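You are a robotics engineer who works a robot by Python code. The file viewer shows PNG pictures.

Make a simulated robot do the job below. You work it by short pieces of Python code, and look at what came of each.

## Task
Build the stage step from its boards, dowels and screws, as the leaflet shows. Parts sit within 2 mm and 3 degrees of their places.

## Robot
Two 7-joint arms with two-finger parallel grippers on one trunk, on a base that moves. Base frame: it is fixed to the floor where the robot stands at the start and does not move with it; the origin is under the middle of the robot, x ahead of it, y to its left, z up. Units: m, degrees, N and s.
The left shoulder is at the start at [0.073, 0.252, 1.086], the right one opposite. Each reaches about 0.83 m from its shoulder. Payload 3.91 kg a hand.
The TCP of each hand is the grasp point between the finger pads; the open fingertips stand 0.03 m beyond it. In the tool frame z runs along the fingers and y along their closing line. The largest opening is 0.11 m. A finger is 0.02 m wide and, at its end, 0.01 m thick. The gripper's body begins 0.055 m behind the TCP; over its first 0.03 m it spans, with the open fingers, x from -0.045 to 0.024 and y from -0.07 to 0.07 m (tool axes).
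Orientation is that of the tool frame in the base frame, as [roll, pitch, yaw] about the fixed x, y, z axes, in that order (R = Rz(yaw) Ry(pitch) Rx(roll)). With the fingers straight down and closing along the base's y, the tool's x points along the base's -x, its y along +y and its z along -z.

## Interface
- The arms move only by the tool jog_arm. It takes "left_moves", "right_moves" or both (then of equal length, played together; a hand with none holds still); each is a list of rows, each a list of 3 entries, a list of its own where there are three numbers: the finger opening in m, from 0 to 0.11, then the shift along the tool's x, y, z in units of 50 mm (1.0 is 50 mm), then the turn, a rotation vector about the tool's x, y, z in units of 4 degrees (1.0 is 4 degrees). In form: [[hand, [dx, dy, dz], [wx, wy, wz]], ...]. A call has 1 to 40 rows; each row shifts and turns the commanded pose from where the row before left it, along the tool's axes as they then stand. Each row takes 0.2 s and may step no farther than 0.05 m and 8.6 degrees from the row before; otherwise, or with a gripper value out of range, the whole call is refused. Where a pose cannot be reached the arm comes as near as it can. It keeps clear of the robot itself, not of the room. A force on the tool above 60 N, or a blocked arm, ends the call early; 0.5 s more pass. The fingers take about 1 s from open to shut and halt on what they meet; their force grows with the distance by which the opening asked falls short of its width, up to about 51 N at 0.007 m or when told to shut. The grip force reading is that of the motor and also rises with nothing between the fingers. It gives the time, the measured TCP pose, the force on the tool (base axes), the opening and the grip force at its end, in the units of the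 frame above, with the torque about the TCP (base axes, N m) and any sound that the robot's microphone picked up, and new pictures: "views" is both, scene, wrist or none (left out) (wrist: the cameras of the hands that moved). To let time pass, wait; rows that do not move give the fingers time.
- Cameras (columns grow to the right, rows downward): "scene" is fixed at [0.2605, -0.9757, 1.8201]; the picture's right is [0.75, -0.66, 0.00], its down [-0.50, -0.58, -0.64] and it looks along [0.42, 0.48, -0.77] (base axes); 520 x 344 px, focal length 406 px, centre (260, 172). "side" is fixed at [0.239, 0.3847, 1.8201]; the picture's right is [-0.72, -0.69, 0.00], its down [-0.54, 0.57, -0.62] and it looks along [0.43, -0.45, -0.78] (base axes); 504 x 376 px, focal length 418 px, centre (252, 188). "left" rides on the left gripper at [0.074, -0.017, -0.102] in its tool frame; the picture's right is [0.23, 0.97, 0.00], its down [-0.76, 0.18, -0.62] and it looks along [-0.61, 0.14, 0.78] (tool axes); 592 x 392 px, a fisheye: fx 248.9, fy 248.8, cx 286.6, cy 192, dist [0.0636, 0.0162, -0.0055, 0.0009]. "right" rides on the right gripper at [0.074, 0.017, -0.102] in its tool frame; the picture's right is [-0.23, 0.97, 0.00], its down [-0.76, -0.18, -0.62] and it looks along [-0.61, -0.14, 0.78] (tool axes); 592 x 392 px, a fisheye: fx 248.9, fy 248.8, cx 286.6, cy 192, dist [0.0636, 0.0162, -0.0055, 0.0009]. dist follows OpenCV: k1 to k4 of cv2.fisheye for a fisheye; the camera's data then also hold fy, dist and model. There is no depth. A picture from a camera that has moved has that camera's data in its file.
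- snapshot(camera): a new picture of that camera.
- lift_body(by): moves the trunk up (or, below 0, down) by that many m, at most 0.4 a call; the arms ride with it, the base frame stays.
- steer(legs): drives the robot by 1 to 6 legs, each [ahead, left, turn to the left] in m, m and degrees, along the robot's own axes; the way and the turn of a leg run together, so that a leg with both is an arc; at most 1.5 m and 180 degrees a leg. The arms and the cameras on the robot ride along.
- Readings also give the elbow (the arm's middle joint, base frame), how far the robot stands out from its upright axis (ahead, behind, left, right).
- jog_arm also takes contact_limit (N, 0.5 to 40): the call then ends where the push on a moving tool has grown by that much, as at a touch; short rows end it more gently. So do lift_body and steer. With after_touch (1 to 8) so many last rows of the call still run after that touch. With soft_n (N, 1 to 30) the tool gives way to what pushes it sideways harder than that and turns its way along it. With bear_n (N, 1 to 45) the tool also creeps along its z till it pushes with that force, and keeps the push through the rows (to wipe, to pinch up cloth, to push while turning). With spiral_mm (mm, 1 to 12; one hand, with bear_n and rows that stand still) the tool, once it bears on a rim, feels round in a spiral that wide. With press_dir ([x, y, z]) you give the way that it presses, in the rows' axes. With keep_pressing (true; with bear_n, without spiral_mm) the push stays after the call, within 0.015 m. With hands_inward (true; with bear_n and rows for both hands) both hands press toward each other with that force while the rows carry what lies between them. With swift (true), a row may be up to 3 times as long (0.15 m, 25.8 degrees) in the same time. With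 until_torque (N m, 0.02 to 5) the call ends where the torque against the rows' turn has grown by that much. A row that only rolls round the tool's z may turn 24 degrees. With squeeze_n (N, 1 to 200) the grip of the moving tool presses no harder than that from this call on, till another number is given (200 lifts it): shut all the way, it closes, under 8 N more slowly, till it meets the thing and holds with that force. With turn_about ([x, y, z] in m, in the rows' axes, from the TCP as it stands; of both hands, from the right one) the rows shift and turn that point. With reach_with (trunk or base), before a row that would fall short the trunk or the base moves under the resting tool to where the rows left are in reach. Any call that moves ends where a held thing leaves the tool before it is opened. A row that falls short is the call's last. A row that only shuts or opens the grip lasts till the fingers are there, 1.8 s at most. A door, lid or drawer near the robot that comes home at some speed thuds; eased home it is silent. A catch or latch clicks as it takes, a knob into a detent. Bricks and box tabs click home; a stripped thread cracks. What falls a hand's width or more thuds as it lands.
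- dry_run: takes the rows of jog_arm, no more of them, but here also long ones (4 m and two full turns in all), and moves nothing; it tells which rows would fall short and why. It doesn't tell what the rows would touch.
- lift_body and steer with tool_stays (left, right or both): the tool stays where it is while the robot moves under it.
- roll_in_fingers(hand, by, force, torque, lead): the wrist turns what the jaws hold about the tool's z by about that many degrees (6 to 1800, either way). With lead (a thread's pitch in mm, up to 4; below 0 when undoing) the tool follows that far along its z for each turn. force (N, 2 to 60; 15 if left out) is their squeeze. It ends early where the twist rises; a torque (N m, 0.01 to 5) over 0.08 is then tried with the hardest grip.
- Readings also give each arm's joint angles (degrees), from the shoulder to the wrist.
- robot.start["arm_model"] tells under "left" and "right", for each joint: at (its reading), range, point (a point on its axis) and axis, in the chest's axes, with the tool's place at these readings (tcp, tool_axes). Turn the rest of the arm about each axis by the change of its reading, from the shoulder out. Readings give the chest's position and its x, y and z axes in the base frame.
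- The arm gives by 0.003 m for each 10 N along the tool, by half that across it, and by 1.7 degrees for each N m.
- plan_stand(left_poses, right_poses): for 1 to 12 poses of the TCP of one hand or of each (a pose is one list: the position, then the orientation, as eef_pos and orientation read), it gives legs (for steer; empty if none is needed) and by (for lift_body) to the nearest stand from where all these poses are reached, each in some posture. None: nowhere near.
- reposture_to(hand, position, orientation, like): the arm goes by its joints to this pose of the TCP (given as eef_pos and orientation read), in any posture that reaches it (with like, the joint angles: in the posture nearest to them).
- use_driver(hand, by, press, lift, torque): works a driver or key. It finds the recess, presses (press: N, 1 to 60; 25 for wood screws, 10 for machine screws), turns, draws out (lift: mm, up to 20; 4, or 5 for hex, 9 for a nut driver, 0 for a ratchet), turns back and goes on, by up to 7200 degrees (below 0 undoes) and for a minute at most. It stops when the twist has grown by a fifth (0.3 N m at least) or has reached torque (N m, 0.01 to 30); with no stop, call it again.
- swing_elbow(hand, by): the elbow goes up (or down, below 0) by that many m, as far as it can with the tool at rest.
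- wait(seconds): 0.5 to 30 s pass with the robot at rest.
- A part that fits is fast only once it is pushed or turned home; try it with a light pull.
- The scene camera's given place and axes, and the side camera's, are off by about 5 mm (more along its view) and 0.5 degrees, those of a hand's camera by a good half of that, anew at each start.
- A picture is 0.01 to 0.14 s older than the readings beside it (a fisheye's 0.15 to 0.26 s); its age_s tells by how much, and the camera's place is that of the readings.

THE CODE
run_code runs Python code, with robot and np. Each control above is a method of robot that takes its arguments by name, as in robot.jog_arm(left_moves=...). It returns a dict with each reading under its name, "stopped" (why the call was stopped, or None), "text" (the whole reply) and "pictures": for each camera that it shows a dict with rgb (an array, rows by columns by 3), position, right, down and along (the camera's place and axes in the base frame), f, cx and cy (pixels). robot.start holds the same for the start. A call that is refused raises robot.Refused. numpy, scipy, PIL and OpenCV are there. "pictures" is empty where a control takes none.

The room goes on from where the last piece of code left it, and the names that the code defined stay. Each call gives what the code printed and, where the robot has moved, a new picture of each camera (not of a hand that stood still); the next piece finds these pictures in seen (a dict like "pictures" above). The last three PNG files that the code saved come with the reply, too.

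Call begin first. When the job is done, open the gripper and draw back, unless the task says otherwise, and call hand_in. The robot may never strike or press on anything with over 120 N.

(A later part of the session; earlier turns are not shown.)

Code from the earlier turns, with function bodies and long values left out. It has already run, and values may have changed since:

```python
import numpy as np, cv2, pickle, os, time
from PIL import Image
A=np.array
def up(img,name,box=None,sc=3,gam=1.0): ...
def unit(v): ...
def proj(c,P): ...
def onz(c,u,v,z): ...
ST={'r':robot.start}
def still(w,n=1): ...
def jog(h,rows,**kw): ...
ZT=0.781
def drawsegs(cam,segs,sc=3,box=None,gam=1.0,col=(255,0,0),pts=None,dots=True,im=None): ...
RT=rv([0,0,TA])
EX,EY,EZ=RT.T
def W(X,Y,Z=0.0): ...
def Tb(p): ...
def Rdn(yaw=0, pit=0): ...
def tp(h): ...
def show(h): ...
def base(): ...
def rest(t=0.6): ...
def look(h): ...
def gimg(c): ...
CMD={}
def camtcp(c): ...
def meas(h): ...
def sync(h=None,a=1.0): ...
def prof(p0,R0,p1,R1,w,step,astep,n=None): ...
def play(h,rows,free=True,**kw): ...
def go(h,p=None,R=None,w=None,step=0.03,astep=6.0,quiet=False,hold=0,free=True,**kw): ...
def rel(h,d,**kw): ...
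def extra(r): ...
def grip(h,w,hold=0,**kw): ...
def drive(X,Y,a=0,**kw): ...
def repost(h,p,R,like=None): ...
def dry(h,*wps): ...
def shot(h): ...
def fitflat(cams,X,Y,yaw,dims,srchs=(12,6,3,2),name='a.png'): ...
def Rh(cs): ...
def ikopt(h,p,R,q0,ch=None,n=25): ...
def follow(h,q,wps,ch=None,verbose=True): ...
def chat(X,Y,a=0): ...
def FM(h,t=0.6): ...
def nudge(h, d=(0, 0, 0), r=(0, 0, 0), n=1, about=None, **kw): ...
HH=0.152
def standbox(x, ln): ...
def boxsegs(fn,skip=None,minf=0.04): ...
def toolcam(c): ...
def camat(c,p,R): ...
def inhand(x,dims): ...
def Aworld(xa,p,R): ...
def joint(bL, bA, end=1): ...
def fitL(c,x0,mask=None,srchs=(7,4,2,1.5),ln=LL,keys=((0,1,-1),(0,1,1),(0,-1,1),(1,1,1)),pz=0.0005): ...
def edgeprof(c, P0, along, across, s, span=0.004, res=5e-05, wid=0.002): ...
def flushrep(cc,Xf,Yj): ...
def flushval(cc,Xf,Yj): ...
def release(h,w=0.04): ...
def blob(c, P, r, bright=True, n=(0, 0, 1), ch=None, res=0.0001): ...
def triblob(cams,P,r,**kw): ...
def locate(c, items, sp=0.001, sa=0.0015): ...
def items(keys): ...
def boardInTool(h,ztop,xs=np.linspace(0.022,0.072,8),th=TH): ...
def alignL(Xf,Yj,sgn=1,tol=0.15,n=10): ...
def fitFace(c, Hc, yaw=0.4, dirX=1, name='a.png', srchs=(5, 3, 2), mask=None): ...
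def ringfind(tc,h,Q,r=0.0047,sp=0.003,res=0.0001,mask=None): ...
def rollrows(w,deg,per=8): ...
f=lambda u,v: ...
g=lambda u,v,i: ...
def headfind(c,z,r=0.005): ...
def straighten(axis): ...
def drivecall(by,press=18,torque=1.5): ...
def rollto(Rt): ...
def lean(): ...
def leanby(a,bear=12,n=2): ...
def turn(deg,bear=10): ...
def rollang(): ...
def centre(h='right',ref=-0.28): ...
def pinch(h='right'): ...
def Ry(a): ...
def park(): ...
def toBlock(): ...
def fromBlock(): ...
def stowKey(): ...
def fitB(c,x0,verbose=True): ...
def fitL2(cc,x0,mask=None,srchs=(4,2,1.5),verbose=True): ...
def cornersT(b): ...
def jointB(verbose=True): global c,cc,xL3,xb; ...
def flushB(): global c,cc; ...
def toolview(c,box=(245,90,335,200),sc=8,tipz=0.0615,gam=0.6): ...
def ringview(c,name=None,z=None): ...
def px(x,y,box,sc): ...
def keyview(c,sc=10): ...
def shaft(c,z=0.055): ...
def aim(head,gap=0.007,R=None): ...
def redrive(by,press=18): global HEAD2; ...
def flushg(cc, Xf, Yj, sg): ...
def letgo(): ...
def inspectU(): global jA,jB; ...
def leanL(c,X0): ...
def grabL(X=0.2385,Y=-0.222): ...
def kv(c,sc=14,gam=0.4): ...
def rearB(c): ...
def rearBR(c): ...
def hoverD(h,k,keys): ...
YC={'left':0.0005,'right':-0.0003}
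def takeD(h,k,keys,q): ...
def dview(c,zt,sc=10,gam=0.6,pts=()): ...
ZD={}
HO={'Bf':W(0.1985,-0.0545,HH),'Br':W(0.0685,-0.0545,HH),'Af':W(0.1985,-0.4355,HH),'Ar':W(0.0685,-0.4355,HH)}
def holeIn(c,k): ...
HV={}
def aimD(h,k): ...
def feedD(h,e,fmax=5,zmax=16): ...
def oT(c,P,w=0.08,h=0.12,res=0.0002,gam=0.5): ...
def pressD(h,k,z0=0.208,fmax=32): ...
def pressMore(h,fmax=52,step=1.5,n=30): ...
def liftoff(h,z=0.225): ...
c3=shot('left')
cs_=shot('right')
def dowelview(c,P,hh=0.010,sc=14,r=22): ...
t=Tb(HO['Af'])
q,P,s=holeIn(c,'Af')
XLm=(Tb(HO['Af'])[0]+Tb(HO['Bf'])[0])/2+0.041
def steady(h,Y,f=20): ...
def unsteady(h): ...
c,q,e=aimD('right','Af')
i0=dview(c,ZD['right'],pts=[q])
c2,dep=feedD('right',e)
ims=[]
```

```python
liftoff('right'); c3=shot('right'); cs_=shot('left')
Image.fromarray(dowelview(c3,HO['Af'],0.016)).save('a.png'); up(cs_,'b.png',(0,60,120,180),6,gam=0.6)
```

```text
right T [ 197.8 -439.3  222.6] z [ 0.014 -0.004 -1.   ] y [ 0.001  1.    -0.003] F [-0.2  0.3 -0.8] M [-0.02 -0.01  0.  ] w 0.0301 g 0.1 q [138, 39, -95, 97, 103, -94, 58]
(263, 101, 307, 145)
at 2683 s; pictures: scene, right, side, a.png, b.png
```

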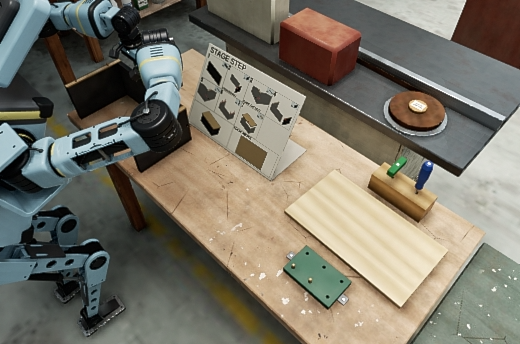

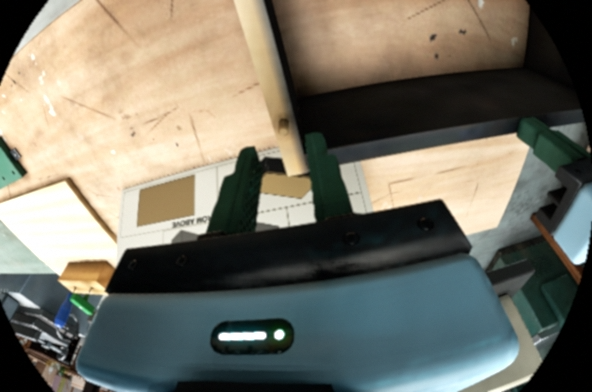

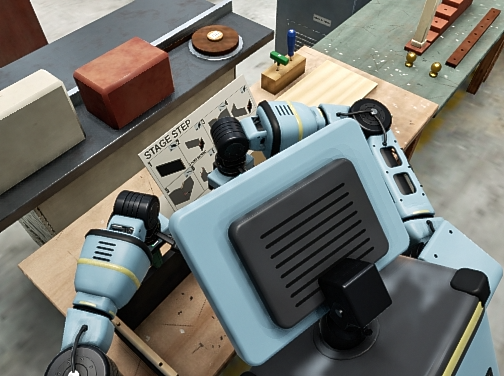

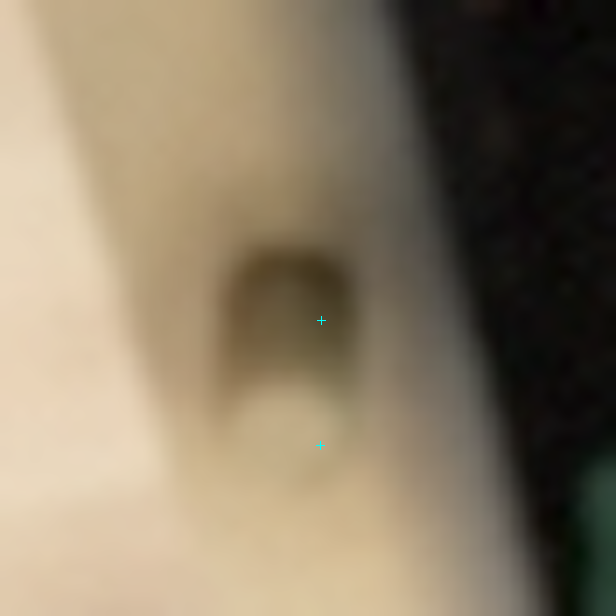

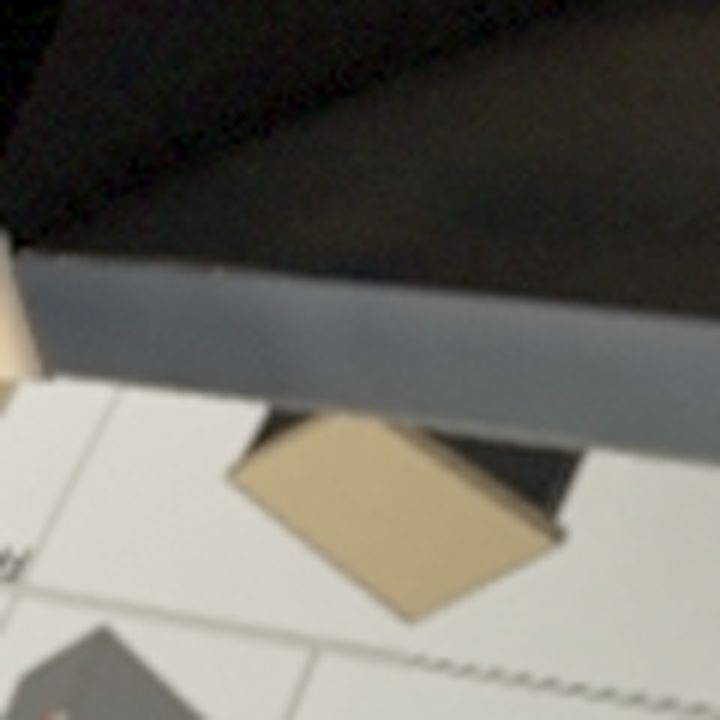

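```python
p0,R0=camtcp(c3); cc=camat(c3,p0,R0); Pb=onz(cc,*px(290,308,(263,101),14),ZT+HH); print(np.round(Tb(Pb)*1000,1)); HO['Af']=Pb
def pressD(h,k,z0):
    t=Tb(HO[k]); go(h,W(t[0],t[1]-YC[h],0.222),Rdn(),w=0.0,quiet=True,hold=4); go(h,W(t[0],t[1]-YC[h],z0),Rdn(),step=0.005,quiet=True)
    return pressMore(h,fmax=52,step=2.0,n=30)
logA=pressD('right','Af',0.202)
```

```text
[ 198.  -440.3  152. ]
proud 17.9 [ 0.1 -1.2  0.7] [ 197.8 -440.5] 
proud 15.5 [-0.7 -0.5 -0.1] [ 197.7 -438.7] 
proud 15.3 [-0.4  0.8  4.5] [ 198.1 -438.4] 
proud 15.3 [-2.  -0.9  8.5] [ 197.8 -438.5] 
proud 15.5 [0.5 0.4 9.4] [ 197.8 -439.1] 
proud 16.2 [-0.5  0.  13.6] [ 197.8 -438.7] 
proud 14.4 [ 2.2  5.2 17.9] [ 197.9 -437.4] 
proud 14.4 [-1.4  0.6 22.1] [ 197.7 -437.3] 
proud 14.9 [-3.3  0.1 23.9] [ 197.9 -438.8] 
proud 14.4 [ 0.6  1.8 28.2] [ 198.5 -438.1] 
proud 13.5 [-2.2 -1.8 30.7] [ 199.1 -437.6] 
proud 13.5 [ 3.6  1.6 30.4] [ 199.5 -436.3] 
proud 12.2 [-1.3  4.2 33.9] [ 197.8 -435.9] 
proud 11.8 [-0.2  4.5 37.4] [ 198.2 -435.7] 
proud 10.2 [-0.8  2.4 40.2] [ 198.6 -436.3] 
proud 9.9 [-0.8  2.3 43. ] [ 199.  -435.6] 
proud 8.7 [-0.7  2.9 44.8] [ 198.7 -434.9] 
proud 8.3 [-0.3  2.9  3.6] [ 203.  -435.9] 
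proud 9.5 [1.  0.6 6.7] [ 202.9 -436.2] 
  > stops so far: 1, the hardest at 79 N
proud 8.7 [-3.7 -3.6 13.7] [ 200.9 -437.3] 
  > stops so far: 1, the hardest at 79 N
proud 8.4 [-1.9 -1.3 16.5] [ 201.1 -437.1] 
  > stops so far: 1, the hardest at 79 N
proud 9.0 [ 0.5 -4.1 20. ] [ 202.1 -436.9] 
  > stops so far: 1, the hardest at 79 N
proud 8.9 [-0.8 -5.5 22.3] [ 201.9 -436.8] 
  > stops so far: 1, the hardest at 79 N
proud 8.9 [-2.5 -3.8 30.1] [ 201.9 -436.7] 
  > stops so far: 1, the hardest at 79 N
proud 8.9 [-2.3 -5.1 36.1] [ 201.8 -436.6] 
  > stops so far: 1, the hardest at 79 N
proud 8.9 [-3.4 -4.3 38. ] [ 201.8 -436.5] 
  > stops so far: 1, the hardest at 79 N
proud 8.9 [-1.4 -5.3 41.5] [ 202.2 -437.2] 
  > stops so far: 1, the hardest at 79 N
proud 8.9 [-1.7 -5.3 39.9] [ 202.1 -437.2] 
  > stops so far: 1, the hardest at 79 N
proud 8.9 [-1.3 -5.5 44.2] [ 202.2 -437.3] 
  > stops so far: 1, the hardest at 79 N
proud 8.8 [-2.8 -6.3 51.1] [ 202.2 -437.2] 
  > stops so far: 1, the hardest at 79 N
at 2715 s; hardest force stop 79 N; pictures: scene, right, side
```

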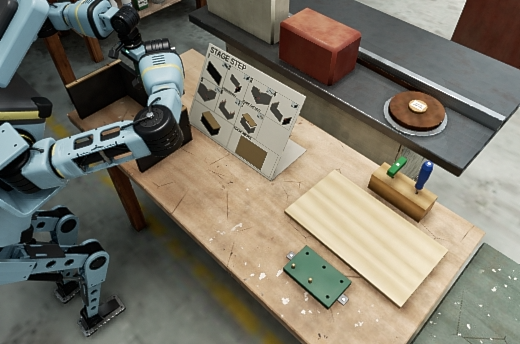

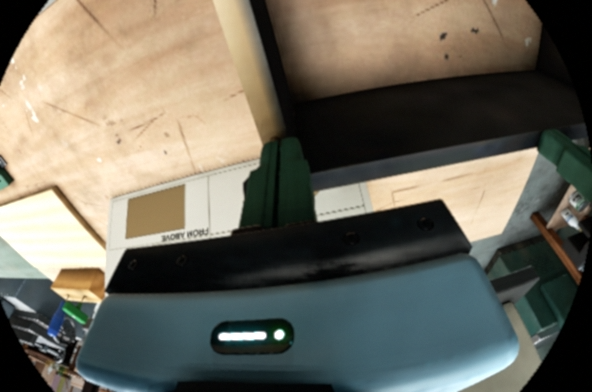

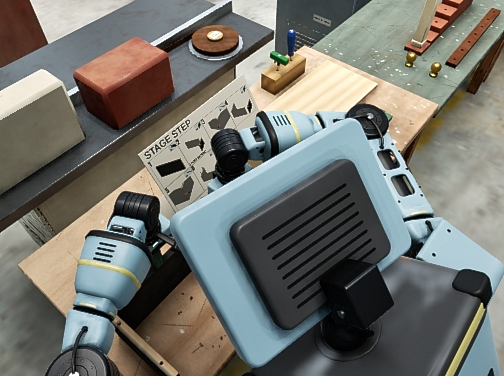

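```python
liftoff('right'); c3=shot('right'); unsteady('left')
Image.fromarray(dowelview(c3,HO['Af'],0.009)).save('a.png')
go('left',W(0.20,-0.12,0.26),Rdn(),w=0.026,quiet=True); c=shot('left'); up(c,'b.png',sc=2,gam=0.7); print(ST['r']['text'][-300:])
```

```text
right T [ 198.5 -437.8  247.5] z [ 0.012  0.009 -1.   ] y [0.001 1.    0.009] F [-0.7 -0.3  0.8] M [-0.01 -0.01  0.02] w 0.0301 g 0.0 q [137, 38, -92, 95, 104, -97, 58]
  > stops so far: 1, the hardest at 79 N
Traceback (most recent call last):
  File "code192", line 1, in <module>
    liftoff('right'); c3=shot('right'); unsteady('left')
                                        ~~~~~~~~^^^^^^^^
  File "code188", line 7, in unsteady
    sync(h); nudge(h,(0,0,20),n=6); rest(0.4); sync(h); rel(h,[0,0,0.03],quiet=True)
                                    ~~~~^^^^^
Refused: 0.4 is not a number from 0.5 to 30
at 2722 s; pictures: scene, right, left, side
```

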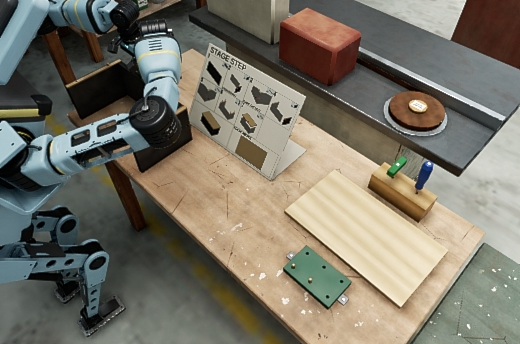

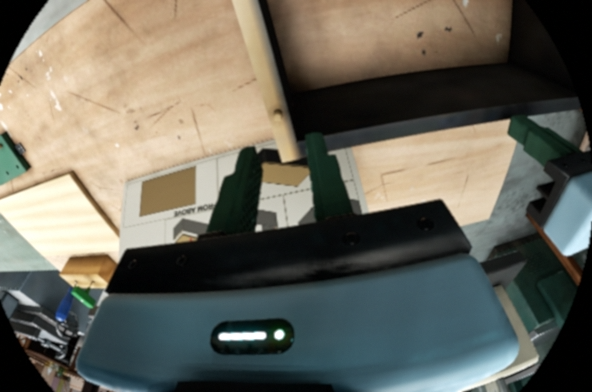

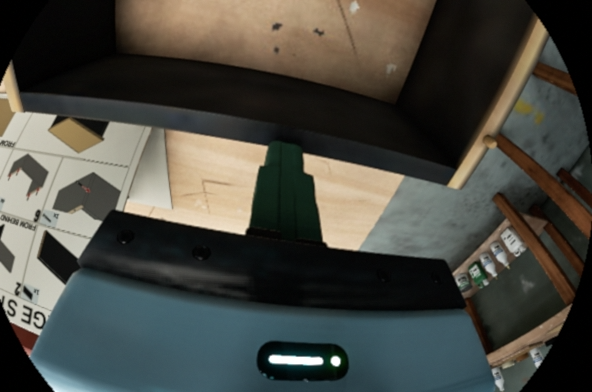

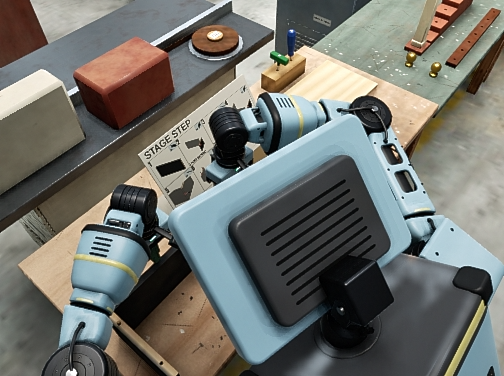

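```python
def unsteady(h):
    sync(h); nudge(h,(0,0,20),n=6); rest(0.5); sync(h); rel(h,[0,0,0.03],quiet=True)
rest(0.5); sync(); i0=dowelview(c3,HO['Af'],0.009)
rel('left',[0,0,0.05],quiet=True); b=base()
go('left',W(b[0]+0.38,b[1]+0.20,0.28),Rdn(),w=0.026,quiet=True); go('right',W(b[0]+0.38,b[1]-0.20,0.28),Rdn(),w=0.026,quiet=True)
drive(-0.42,-0.25); drive(-0.42,-1.09); drive(-0.38,-1.09)
c,q=hoverD('left','d2',['d2','d3']); ZD['left'],cg,c2=takeD('left','d2',['d2','d3'],q); DL=c2
b=base(); go('left',W(0.12,-1.0,0.22),Rdn(),quiet=True); go('left',W(b[0]+0.38,b[1]+0.20,0.28),Rdn(),quiet=True)
Image.fromarray(i0).save('b.png'); Image.fromarray(np.hstack([dview(cg,ZD['left']),dview(c2,ZD['left'])])).save('a.png')
```

```text
(256, 88, 300, 132)
base [-0.419  -0.2479  0.1508] None
  > stops so far: 1, the hardest at 79 N
base [-0.412  -1.0984  0.6508] None
  > stops so far: 1, the hardest at 79 N
base [-0.3833 -1.0879 -0.1492] None
  > stops so far: 1, the hardest at 79 N
go err 4.5mm 0.2deg left T [  115.2 -1044.    177.5] z [-0.003  0.    -1.   ] y [0.001 1.    0.   ] F [ 1.  -1.  -0.1] M [0.   0.03 0.01] w 0.0261 g 0.2 q [128, 19, -88, 94, 97, -94, 76]
  > stops so far: 1, the hardest at 79 N
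dowel top in tool [ 1.21  1.65 53.69]
locate n 2 res px 0.09 shift [ 1.0331  0.0663 -0.8294] [ 0.0087 -0.0051 -0.006 ]
by locate [ 1.55  1.52 52.86]
locate n 2 res px 0.14 shift [-0.4482 -0.6927 -0.1961] [ 0.0158  0.0016 -0.036 ]
top in tool [ 0.62 -0.97 31.79]
  > stops so far: 1, the hardest at 79 N
left T [  116.5 -1046.5    53.2] z [-0.002  0.    -1.   ] y [0.001 1.    0.   ] F [ 0.4  0.7 -1.1] M [-0.01 -0.03 -0.01] w 0.014 g 0.0 q [118, 18, -96, 94, 87, -83, 76]
  > stops so far: 1, the hardest at 79 N
left T [  116.5 -1046.4    53.3] z [-0.002  0.    -1.   ] y [0.001 1.    0.   ] F [-0.7  0.3  0.7] M [0.03 0.01 0.  ] w 0.0061 g 50.7 q [118, 18, -96, 94, 87, -83, 76]
  > stops so far: 1, the hardest at 79 N
locate n 1 res px 0.01 shift [-0.016   0.3441 -0.1299] [ 0.0017  0.     -0.0001]
top in tool at grip [-0.07  0.39 17.75]
  > stops so far: 1, the hardest at 79 N
left T [  116.1 -1048.1    74.3] z [-0.002  0.    -1.   ] y [0.001 1.    0.   ] F [0.2 0.8 0.5] M [0.01 0.02 0.01] w 0.0061 g 51.6 q [119, 19, -95, 95, 88, -85, 76]
at 2758 s; pictures: scene, right, left, side, b.png, a.png
```

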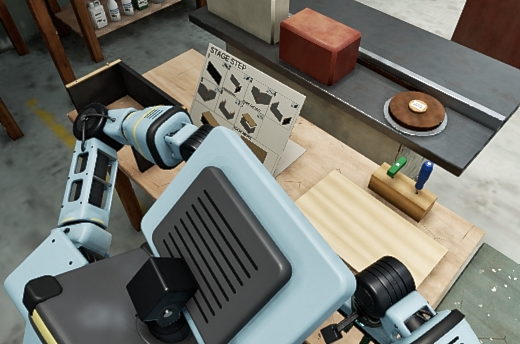

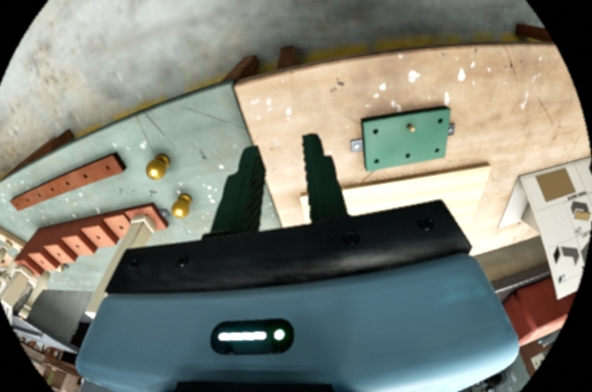

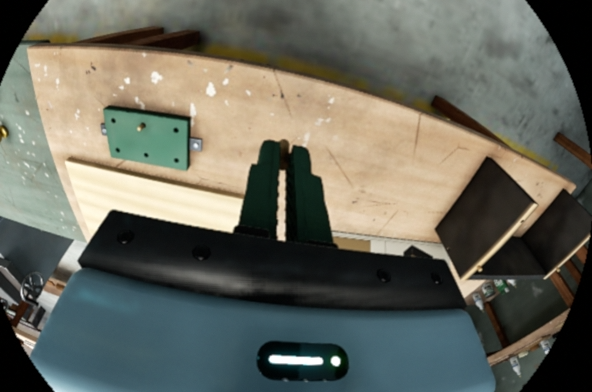

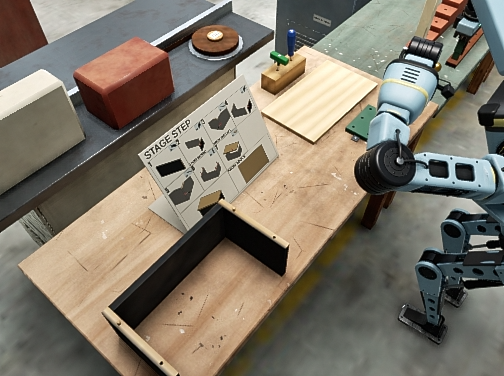

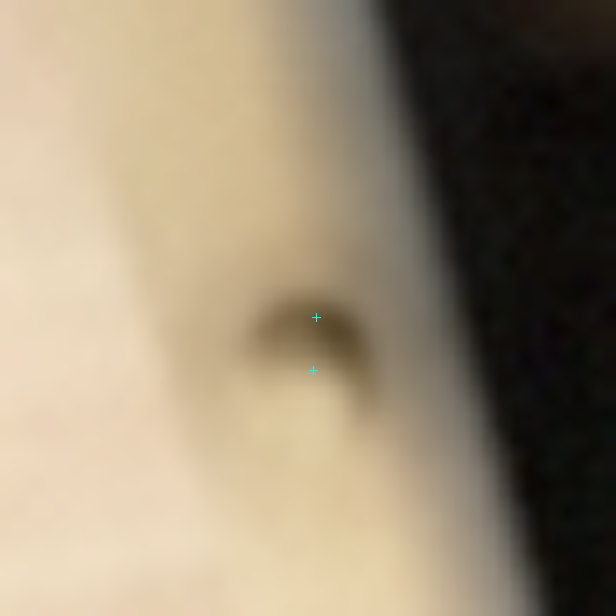

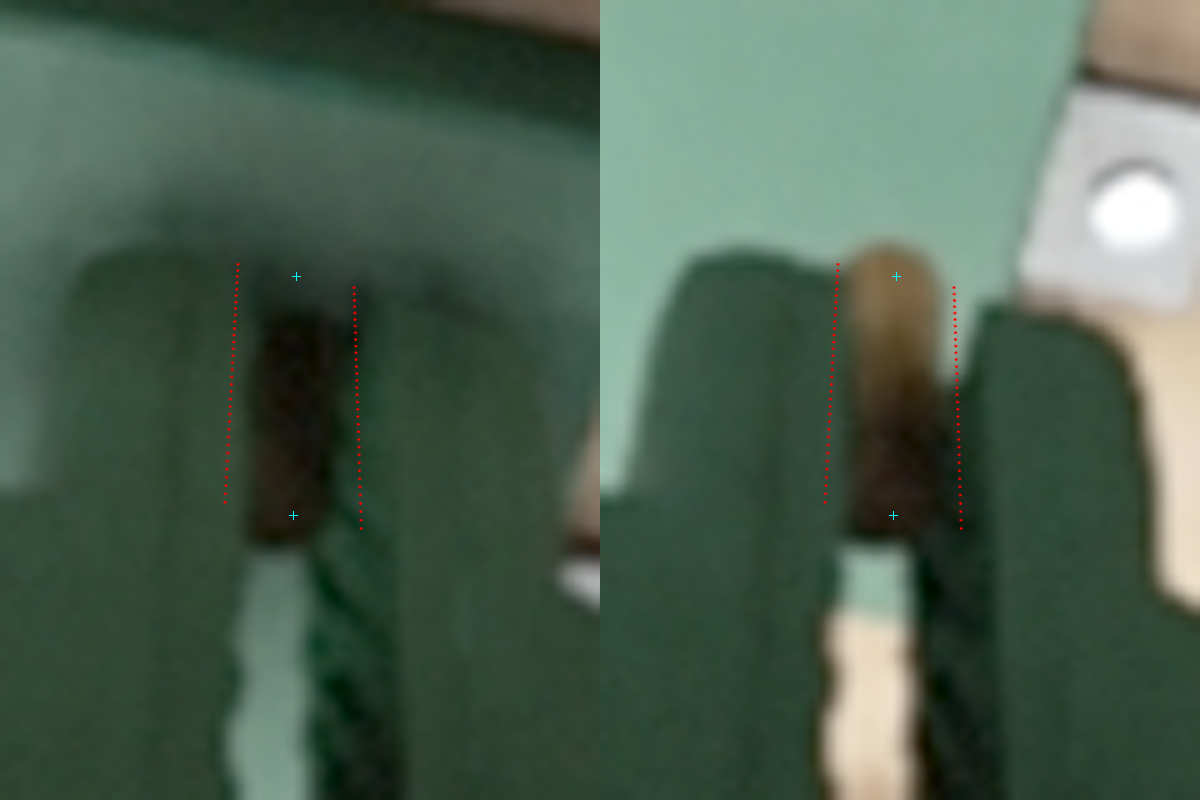

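```python
LASTSTOP=['stops so far: 1, the hardest at 79 N']
def extra(r):
    keys=('clock','left_','right_','trunk travel','robot x','stands out','chest ','left joints allow','right joints allow')
    for l in r['text'].split('\n'):
        if not l.startswith(keys) and l not in LASTSTOP: print('  >',l)
c,q=hoverD('right','d3',['d3']); ZD['right'],cg,c2=takeD('right','d3',['d3'],q); DR=c2
Image.fromarray(np.hstack([dview(cg,ZD['right']),dview(c2,ZD['right'])])).save('b.png')
b=base(); go('right',W(0.10,-1.18,0.22),Rdn(),quiet=True); go('right',W(b[0]+0.38,b[1]-0.20,0.28),Rdn(),quiet=True)
drive(-0.42,-1.09); drive(-0.42,-0.245); drive(-0.39,-0.245)
ax=unit(HO['Bf']-HO['Af']); back=np.cross(EZ,ax); print(RT.T@back)
HO['Br']=HO['Bf']+back*0.13; HO['Ar']=HO['Af']+back*0.13
for h,k in(('left','Br'),('right','Ar')):
    t=Tb(HO[k]); go(h,W(t[0],t[1],0.27),Rdn(),quiet=True); go(h,W(t[0]+0.012,t[1],0.235),Rdn(),step=0.015,quiet=True); c=shot(h); HV[h]=c
    q,P,s=holeIn(c,k); print(k,np.round(t*1000,1),np.round(Tb(P)*1000,1),s); HO[k]=P
Image.fromarray(np.hstack([drawsegs(toolcam(HV[h]),[],6,(235,60,335,190),gam=0.7,pts=[camtcp(HV[h])[1].T@(HO[k]-camtcp(HV[h])[0])]) for h,k in(('left','Br'),('right','Ar'))])).save('a.png')
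```

```text
dowel top in tool [ 0.36  0.12 49.98]
locate n 1 res px 0.02 shift [-0.7556 -0.322  -0.2549] [-0.002   0.0039  0.    ]
by locate [ 0.53  0.12 49.72]
locate n 1 res px 0.02 shift [-0.2037 -1.2762  0.015 ] [-0.0032  0.0007 -0.0001]
top in tool [-1.2   0.73 31.63]
right T [  119.1 -1105.8    52.1] z [ 0.     0.003 -1.   ] y [0.003 1.    0.003] F [0.  0.1 0.1] M [-0.01 -0.02  0.01] w 0.0138 g 0.1 q [122, 14, -101, 91, 91, -79, 77]
right T [  119.  -1105.7    52.1] z [ 0.     0.003 -1.   ] y [0.003 1.    0.003] F [-0.7 -0.3 -0.8] M [-0.02  0.01 -0.02] w 0.0059 g 50.5 q [122, 14, -101, 91, 91, -79, 77]
top in tool at grip [ 0.57 -1.15 16.53]
right T [  118.5 -1106.2    71.5] z [ 0.     0.003 -1.   ] y [0.003 1.    0.003] F [-0.3 -0.2 -0.5] M [-0.01  0.02  0.02] w 0.0059 g 50.6 q [123, 14, -100, 92, 92, -80, 77]
base [-0.4204 -1.0939  0.0508] None
base [-0.4251 -0.2363  0.5508] None
base [-0.39   -0.2423 -0.3492] None
[-0.9999 -0.0125  0.    ]
Br [ 63.2 -60.2 152. ] [ 64.2 -63.9 152. ] 81.41598
Ar [  68. -442.  152.] [  69.5 -442.3  152. ] 82.46273
at 2794 s; pictures: scene, right, left, side, b.png, a.png
```

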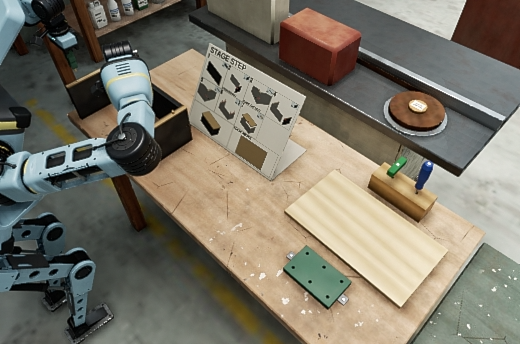

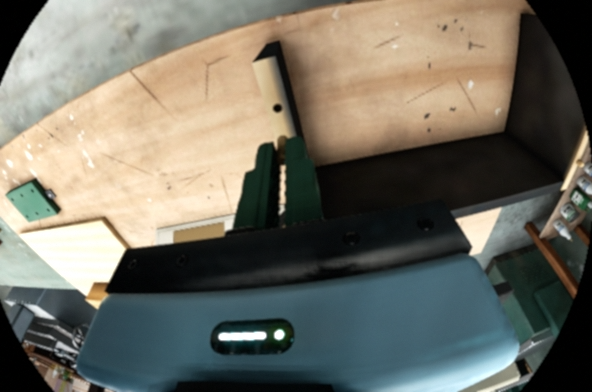

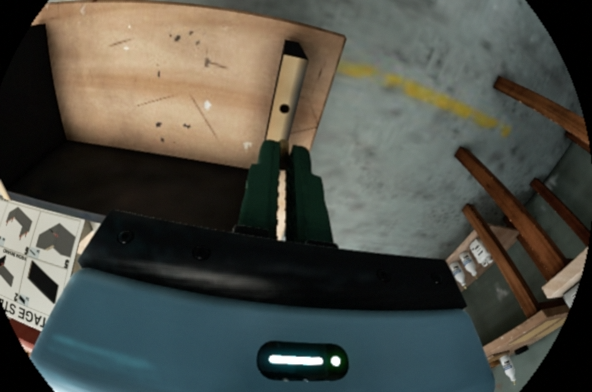

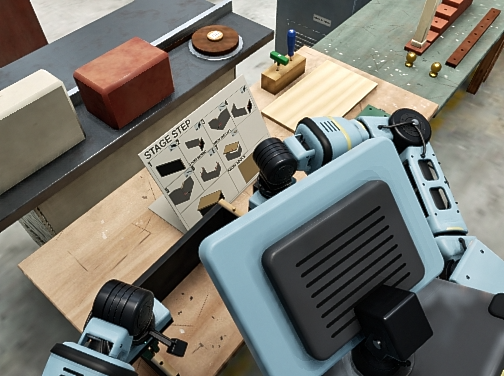

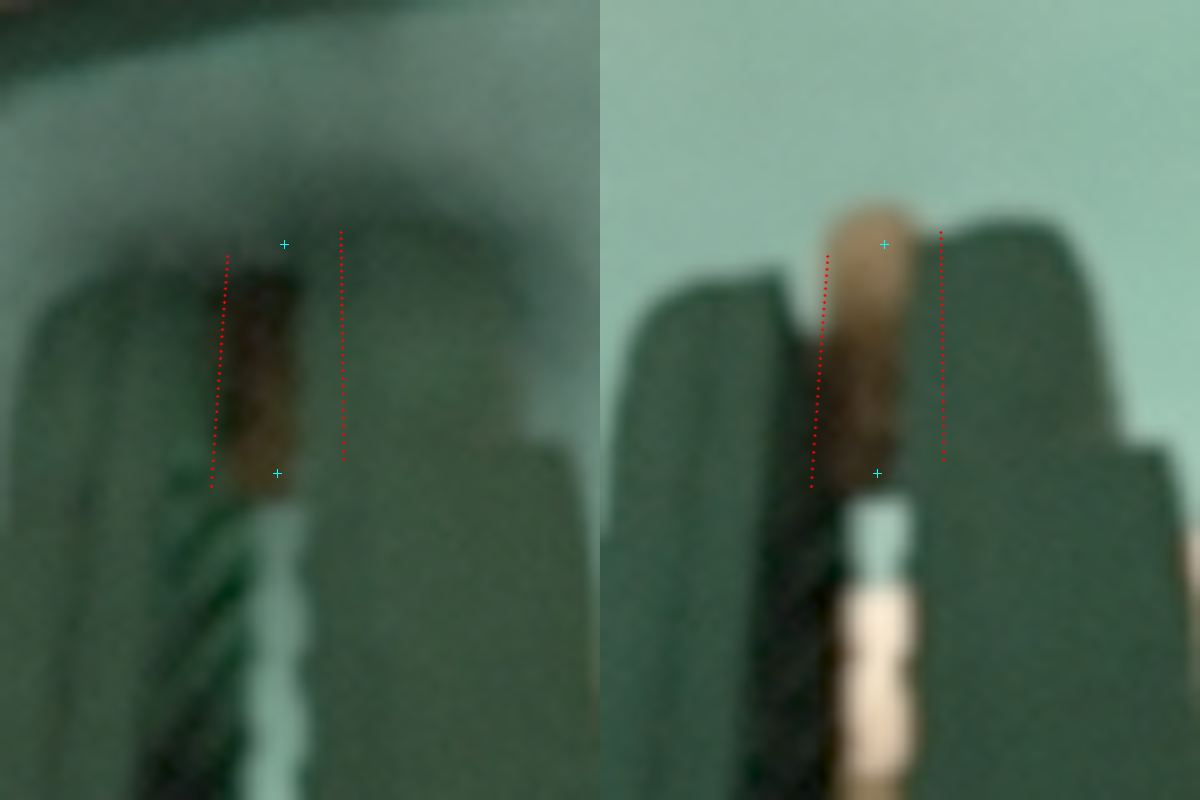

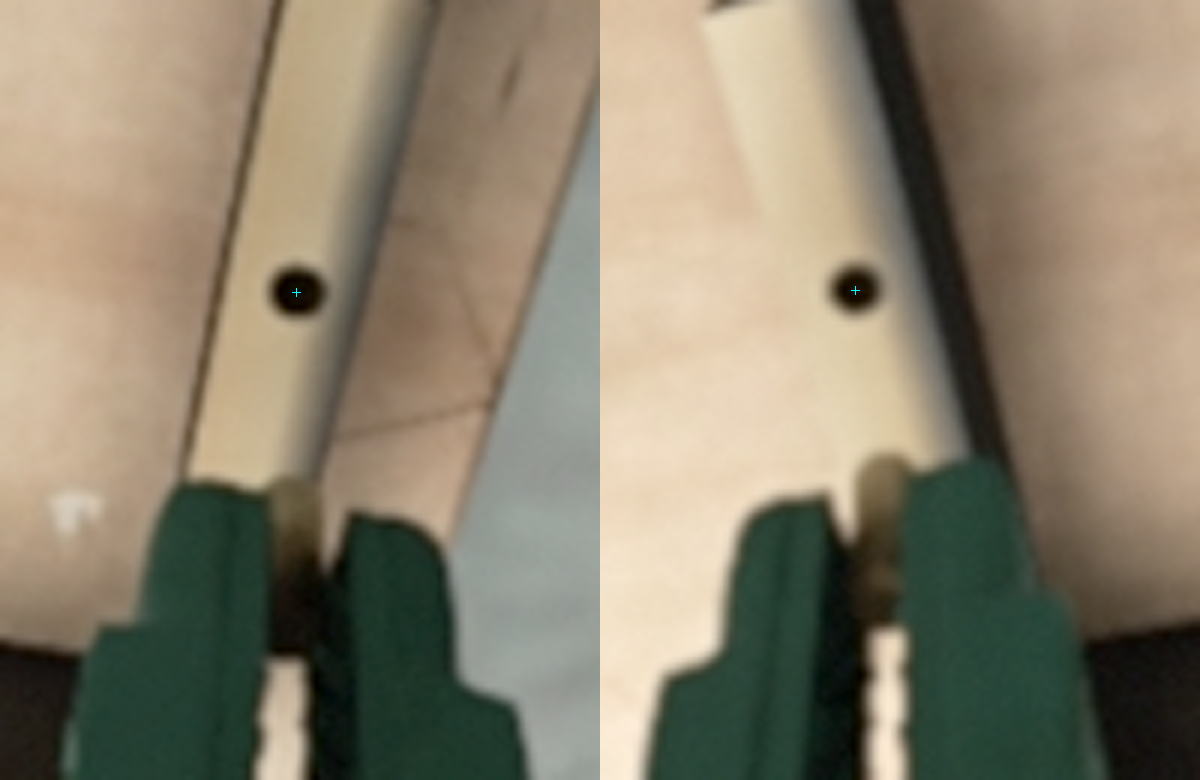

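```python
DT={'left':A([-0.0004,0.0002,ZD['left']]),'right':A([-0.0002,-0.0008,ZD['right']+0.0005])}
def feedD(h,e,fmax=5,zmax=16):
    gap=-e[2]; nudge(h,(0,0,-(gap-2)),n=6); dep=-2; c=shot(h)
    while dep<zmax:
        r=nudge(h,(0,0,-1)); dep+=1; F,M=FM(h,0.5); extra(ST['r']); print('depth',dep,np.round(F,1),np.round(M,2),np.round(tp(h)*1000,1),ST['r'][h+'_gripper_width'])
        if F[2]>fmax or np.hypot(F[0],F[1])>5 or ST['r'][h+'_gripper_width']<0.005: break
    return c,dep
c,q,e=aimD('left','Br'); i0=dview(c,ZD['left'],pts=[q])
c2,dep=feedD('left',e); Image.fromarray(np.hstack([i0,dview(c2,ZD['left']),dview(shot('left'),ZD['left'])])).save('a.png')
```

```text
hole from tip [ -1.47   0.7  -18.35] 61
hole from tip [ -0.49   0.08 -18.86] 69
hole from tip [ -0.49   0.08 -18.86] 70
hole from tip [  0.95   0.13 -19.22] 64
depth -1 [-0.4 -0.3  0.3] [0.01 0.01 0.01] [ 62.8 -63.4 200.6] 0.0061
depth 0 [-0.4 -0.6  0.1] [-0.02 -0.01  0.  ] [ 62.4 -62.7 200.3] 0.0061
depth 1 [-0.2  0.5 -0.1] [ 0.    0.02 -0.02] [ 62.7 -63.7 198.3] 0.0061
depth 2 [-0.1  0.6 -0.6] [-0.01 -0.03 -0.03] [ 64.1 -63.2 197.4] 0.0061
depth 3 [-0.1  0.   0.4] [ 0.02 -0.01 -0.02] [ 64.1 -63.2 197.5] 0.0061
depth 4 [-1.8  1.6  1.2] [0.   0.01 0.02] [ 63.7 -61.8 197.1] 0.0061
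depth 5 [-0.8  0.9  3.5] [0.03 0.03 0.05] [ 63.2 -61.6 195.3] 0.0061
depth 6 [0.2 0.2 6.1] [ 0.05 -0.03 -0.01] [ 63.1 -61.6 195.2] 0.0061
at 2809 s; pictures: scene, left, side, a.png
```

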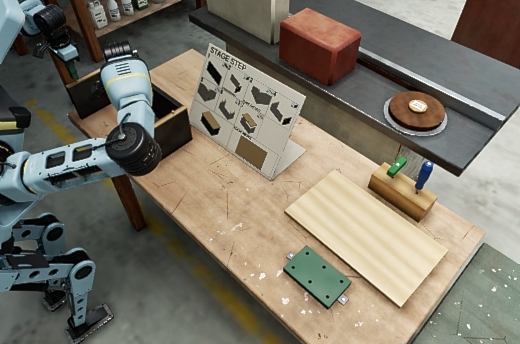

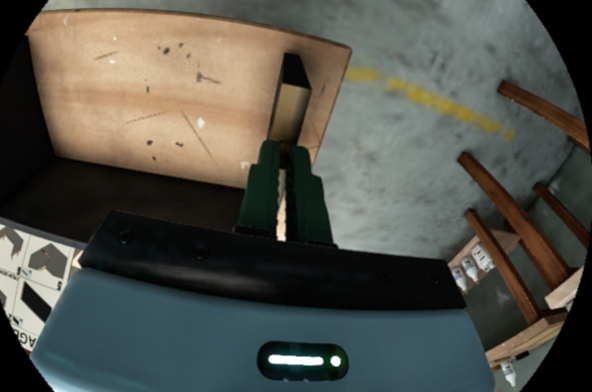

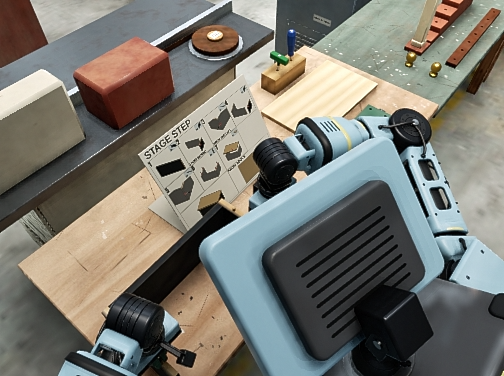

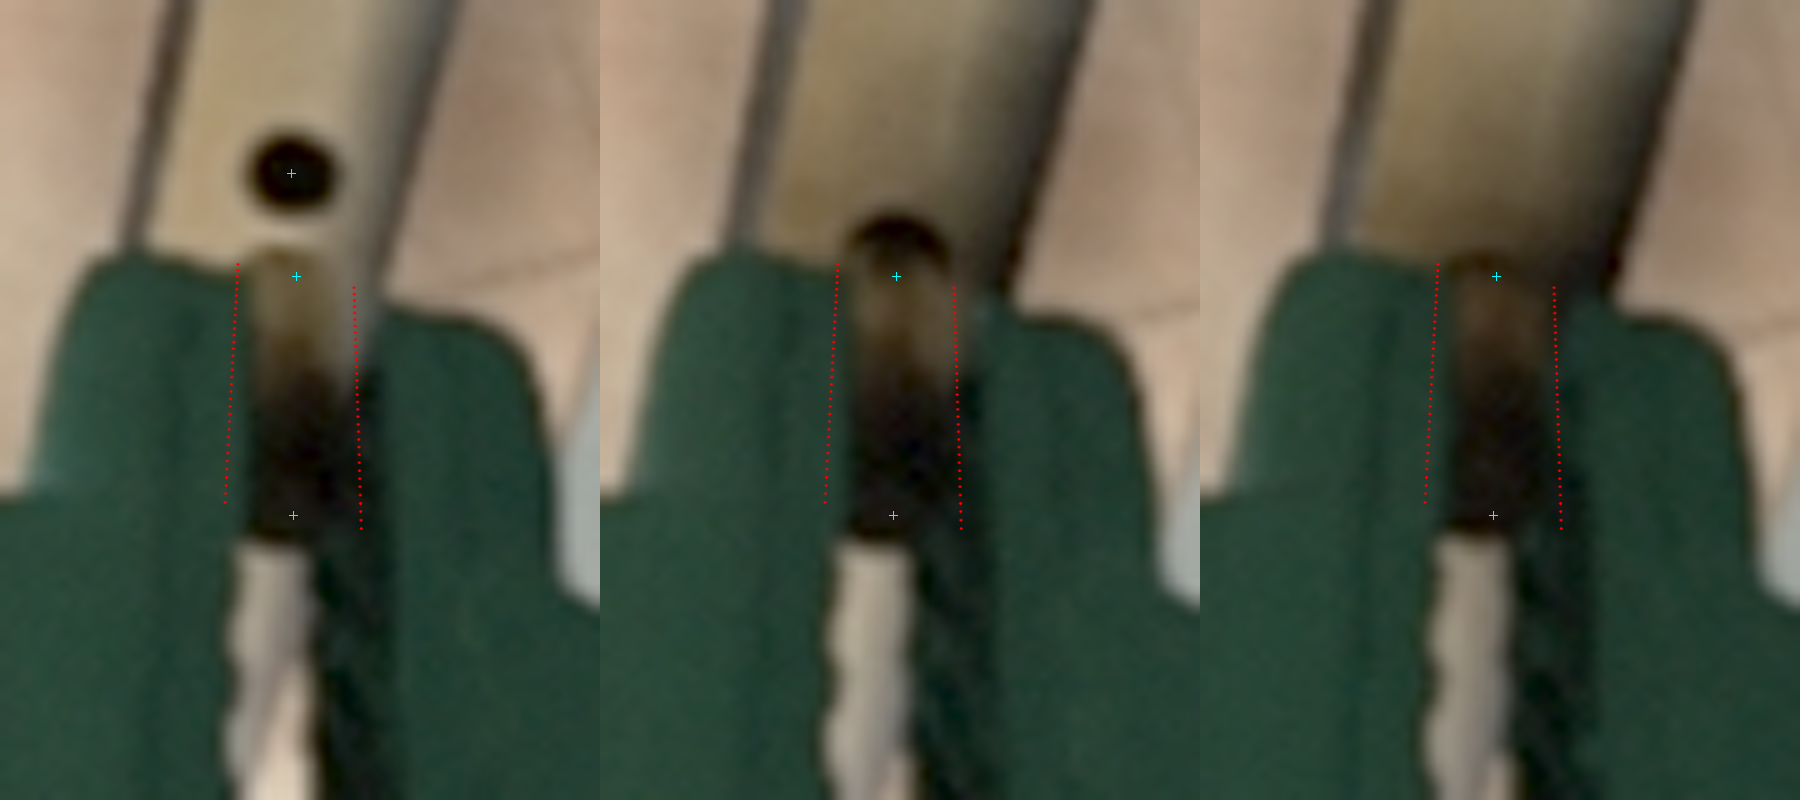

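```python
def deeper(h,ztop,fmax=13):
    for i in range(10):
        nudge(h,(0,0,-1)); F,M=FM(h,0.5); extra(ST['r']); p=Tb(meas(h)[0]); w=ST['r'][h+'_gripper_width']; print(np.round(F,1),np.round(p*1000,1),w)
        if F[2]>fmax or np.hypot(F[0],F[1])>6 or p[2]<ztop or w<0.005: break
    for i in range(10):
        if F[2]<2.5: break
        nudge(h,(0,0,1)); F,M=FM(h,0.5)
    i1=dview(shot(h),ZD[h],gam=0.5)
    jog(h,still(0.006,2)+still(0.010,2)+still(0.03,3)); sync(h); rel(h,[0,0,0.033],step=0.01,quiet=True); return i1,shot(h)
i1,c3=deeper('left',0.1925)
Image.fromarray(i1).save('b.png'); Image.fromarray(dowelview(c3,HO['Br'],0.022)).save('a.png')
```

```text
[-0.5 -0.7 -2.1] [ 64.  -63.  194.1] 0.0061
[-0.2  0.9  3.1] [ 63.8 -63.  193.5] 0.0061
[-1.   0.7  1.5] [ 63.1 -61.4 192.3] 0.0061
(259, 104, 303, 148)
at 2816 s; pictures: scene, left, side, b.png, a.png
```

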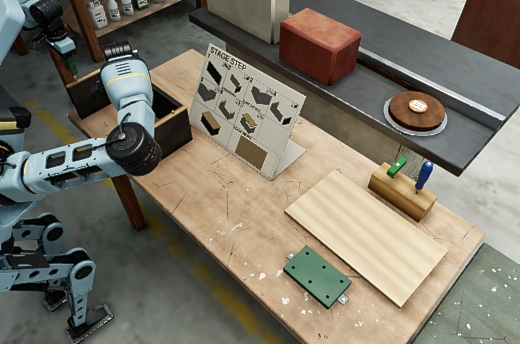

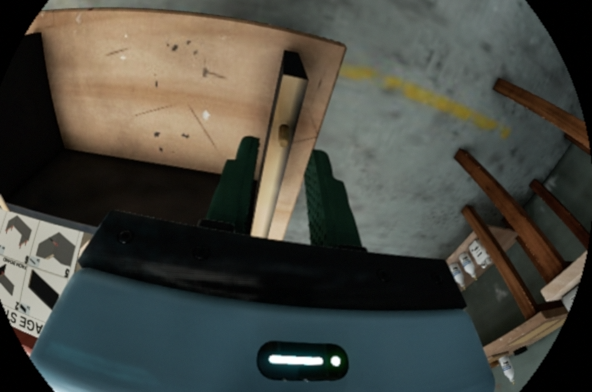

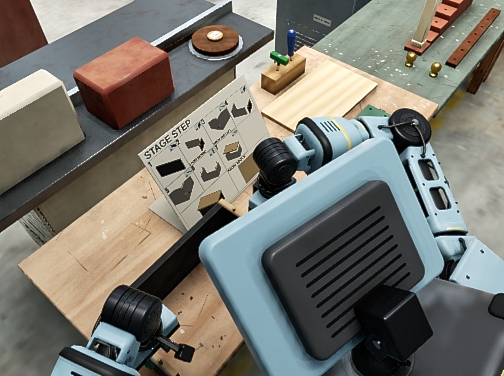

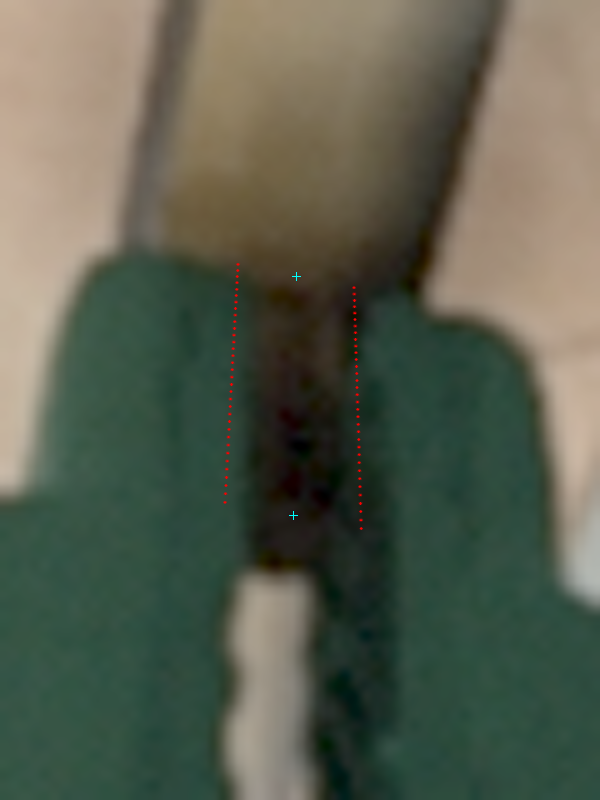

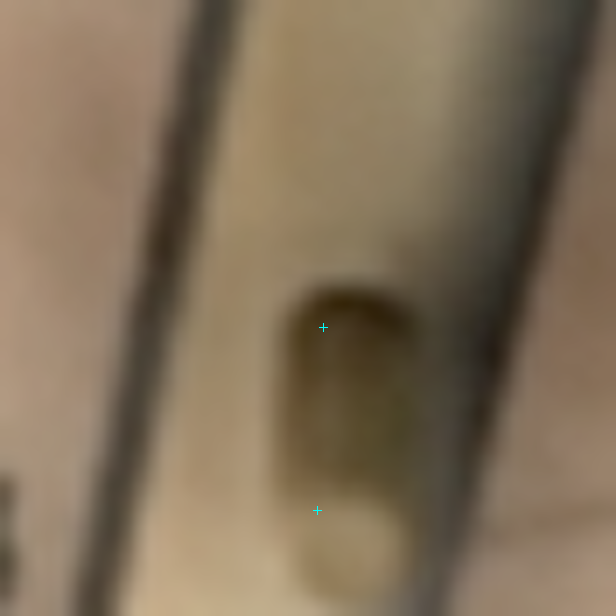

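```python
p0,R0=camtcp(c3); cc=camat(c3,p0,R0); Pb=onz(cc,*px(352,345,(259,104),14),ZT+HH); print(np.round(Tb(Pb)*1000,1)); HO['Br']=Pb
def pressD(h,k,z0):
    t=Tb(HO[k]); go(h,W(t[0],t[1]-YC[h],0.225),Rdn(),w=0.0,quiet=True,hold=4); go(h,W(t[0],t[1]-YC[h],z0),Rdn(),step=0.005,quiet=True)
    F=np.zeros(3); hist=[]
    for i in range(60):
        r=nudge(h,(0,0,-(2.0 if F[2]<30 else 1.0)),n=2); extra(r); F,M=FM(h,0.5); extra(ST['r']); p=Tb(meas(h)[0]); pr=p[2]*1000-182; hist.append(pr)
        print('%.1f:%.0f(%.0f,%.0f)'%(pr,F[2],F[0],F[1]),end=' ')
        if r['stopped'] or ST['r']['stopped'] or np.hypot(F[0],F[1])>10: print('stop'); break
        if F[2]>50 or (F[2]>45 and pr<9.2): break
    print()
def liftoff(h):
    for i in range(12):
        F,M=FM(h,0.5)
        if F[2]<3: break
        nudge(h,(0,0,max(2,F[2]*0.3)),n=3)
    sync(h); t=Tb(CMD[h][0]); go(h,W(t[0],t[1],0.225),Rdn(),step=0.008,quiet=True); grip(h,0.03)
pressD('left','Br',0.211); liftoff('left'); c3=shot('left'); Image.fromarray(dowelview(c3,HO['Br'],0.009)).save('a.png')
```

```text
[ 64.9 -62.1 152. ]
26.6:0(0,-0) 23.5:1(-1,0) 24.3:-0(0,0) 24.3:5(1,-0) 22.2:8(-1,1) 21.7:11(2,-0) 20.4:12(2,0) 19.7:13(1,1) 17.9:16(-2,1) 17.0:18(-1,3) 16.5:20(-1,-1) 16.5:22(-0,1) 14.8:27(3,3) 14.2:29(1,1) 12.7:29(4,-1) 12.3:32(-1,2) 12.0:34(-2,1) 11.9:36(-4,-2) 11.6:38(-5,-1) 11.0:38(-3,-1) 11.0:38(-5,0) 9.4:41(1,-5) 9.1:40(-2,-2) 9.6:44(0,1) 9.5:46(-1,-1) 9.5:47(-1,-2) 9.5:49(-1,-0) 9.0:52(0,-2) 
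left T [ 64.4 -63.  222.6] z [ 0.005  0.002 -1.   ] y [-0.001  1.     0.002] F [-0.1 -0.9 -0.8] M [0.   0.   0.03] w 0.0298 g 0.1 q [131, 43, -83, 114, 102, -100, 72]
(260, 105, 304, 149)
at 2858 s; pictures: scene, side, a.png
```

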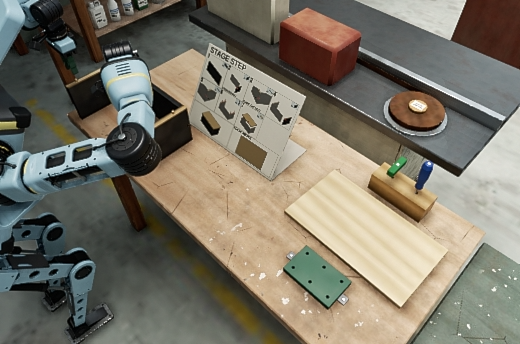

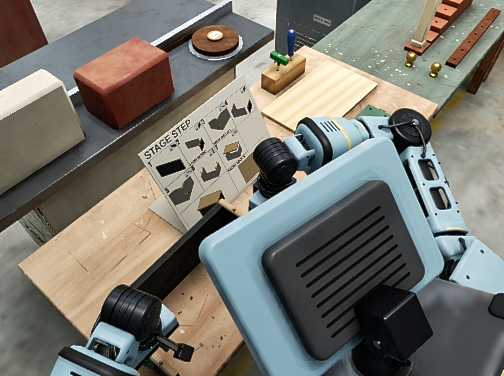

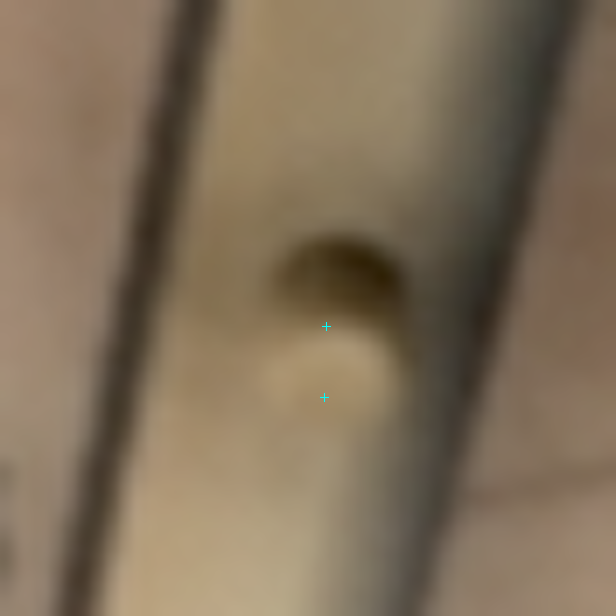

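```python
rel('left',[0,0,0.04],quiet=True)
t=Tb(HO['Ar']); c=shot('right'); q,P,s=holeIn(c,'Ar'); print(np.round(Tb(P)*1000,1),s); HO['Ar']=P
c,q,e=aimD('right','Ar'); i0=dview(c,ZD['right'],pts=[q])
c2,dep=feedD('right',e); Image.fromarray(np.hstack([i0,dview(c2,ZD['right']),dview(shot('right'),ZD['right'])])).save('a.png')
```

```text
[  69.3 -443.2  152. ] 75.62189
hole from tip [  0.89  -0.36 -18.05] 66
hole from tip [  0.76  -0.35 -18.16] 63
hole from tip [  0.17   0.42 -18.52] 69
hole from tip [ -0.26  -0.52 -18.83] 69
depth -1 [ 0.7 -0.1  0.1] [-0.03  0.03 -0.02] [  70.8 -442.3  199.5] 0.0059
depth 0 [-0.2  0.5 -0.4] [0.02 0.01 0.02] [  70.4 -442.5  198.2] 0.0059
depth 1 [-0.3 -0.3 -0.7] [-0.01  0.03  0.02] [  70.9 -443.   197.4] 0.0059
depth 2 [ 0.1 -0.5  0. ] [ 0.03 -0.    0.01] [  70.9 -443.4  196.6] 0.0059
depth 3 [ 0.2 -0.2  0. ] [-0.03  0.01  0.02] [  70.4 -444.6  196.5] 0.0059
depth 4 [ 0.5 -0.   1. ] [ 0.01 -0.04 -0.02] [  70.6 -444.6  195.9] 0.0059
depth 5 [ 1.5 -1.5  1.5] [-0.06 -0.05  0.  ] [  69.8 -443.6  194.6] 0.0059
depth 6 [ 1.3 -0.9  2.7] [-0.03 -0.07 -0.02] [  70.2 -442.7  193.1] 0.0059
depth 7 [ 0.1 -0.9  4.5] [-0.04  0.05  0.  ] [  70.  -442.6  192.6] 0.0059
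depth 8 [ 0.7 -0.4  4.7] [-0.04  0.02 -0.01] [  69.3 -443.5  192.7] 0.0059
depth 9 [-1.1 -1.2  7.4] [-0.05  0.03  0.02] [  69. -443.  192.] 0.0059
at 2877 s; pictures: scene, right, left, side, a.png
```

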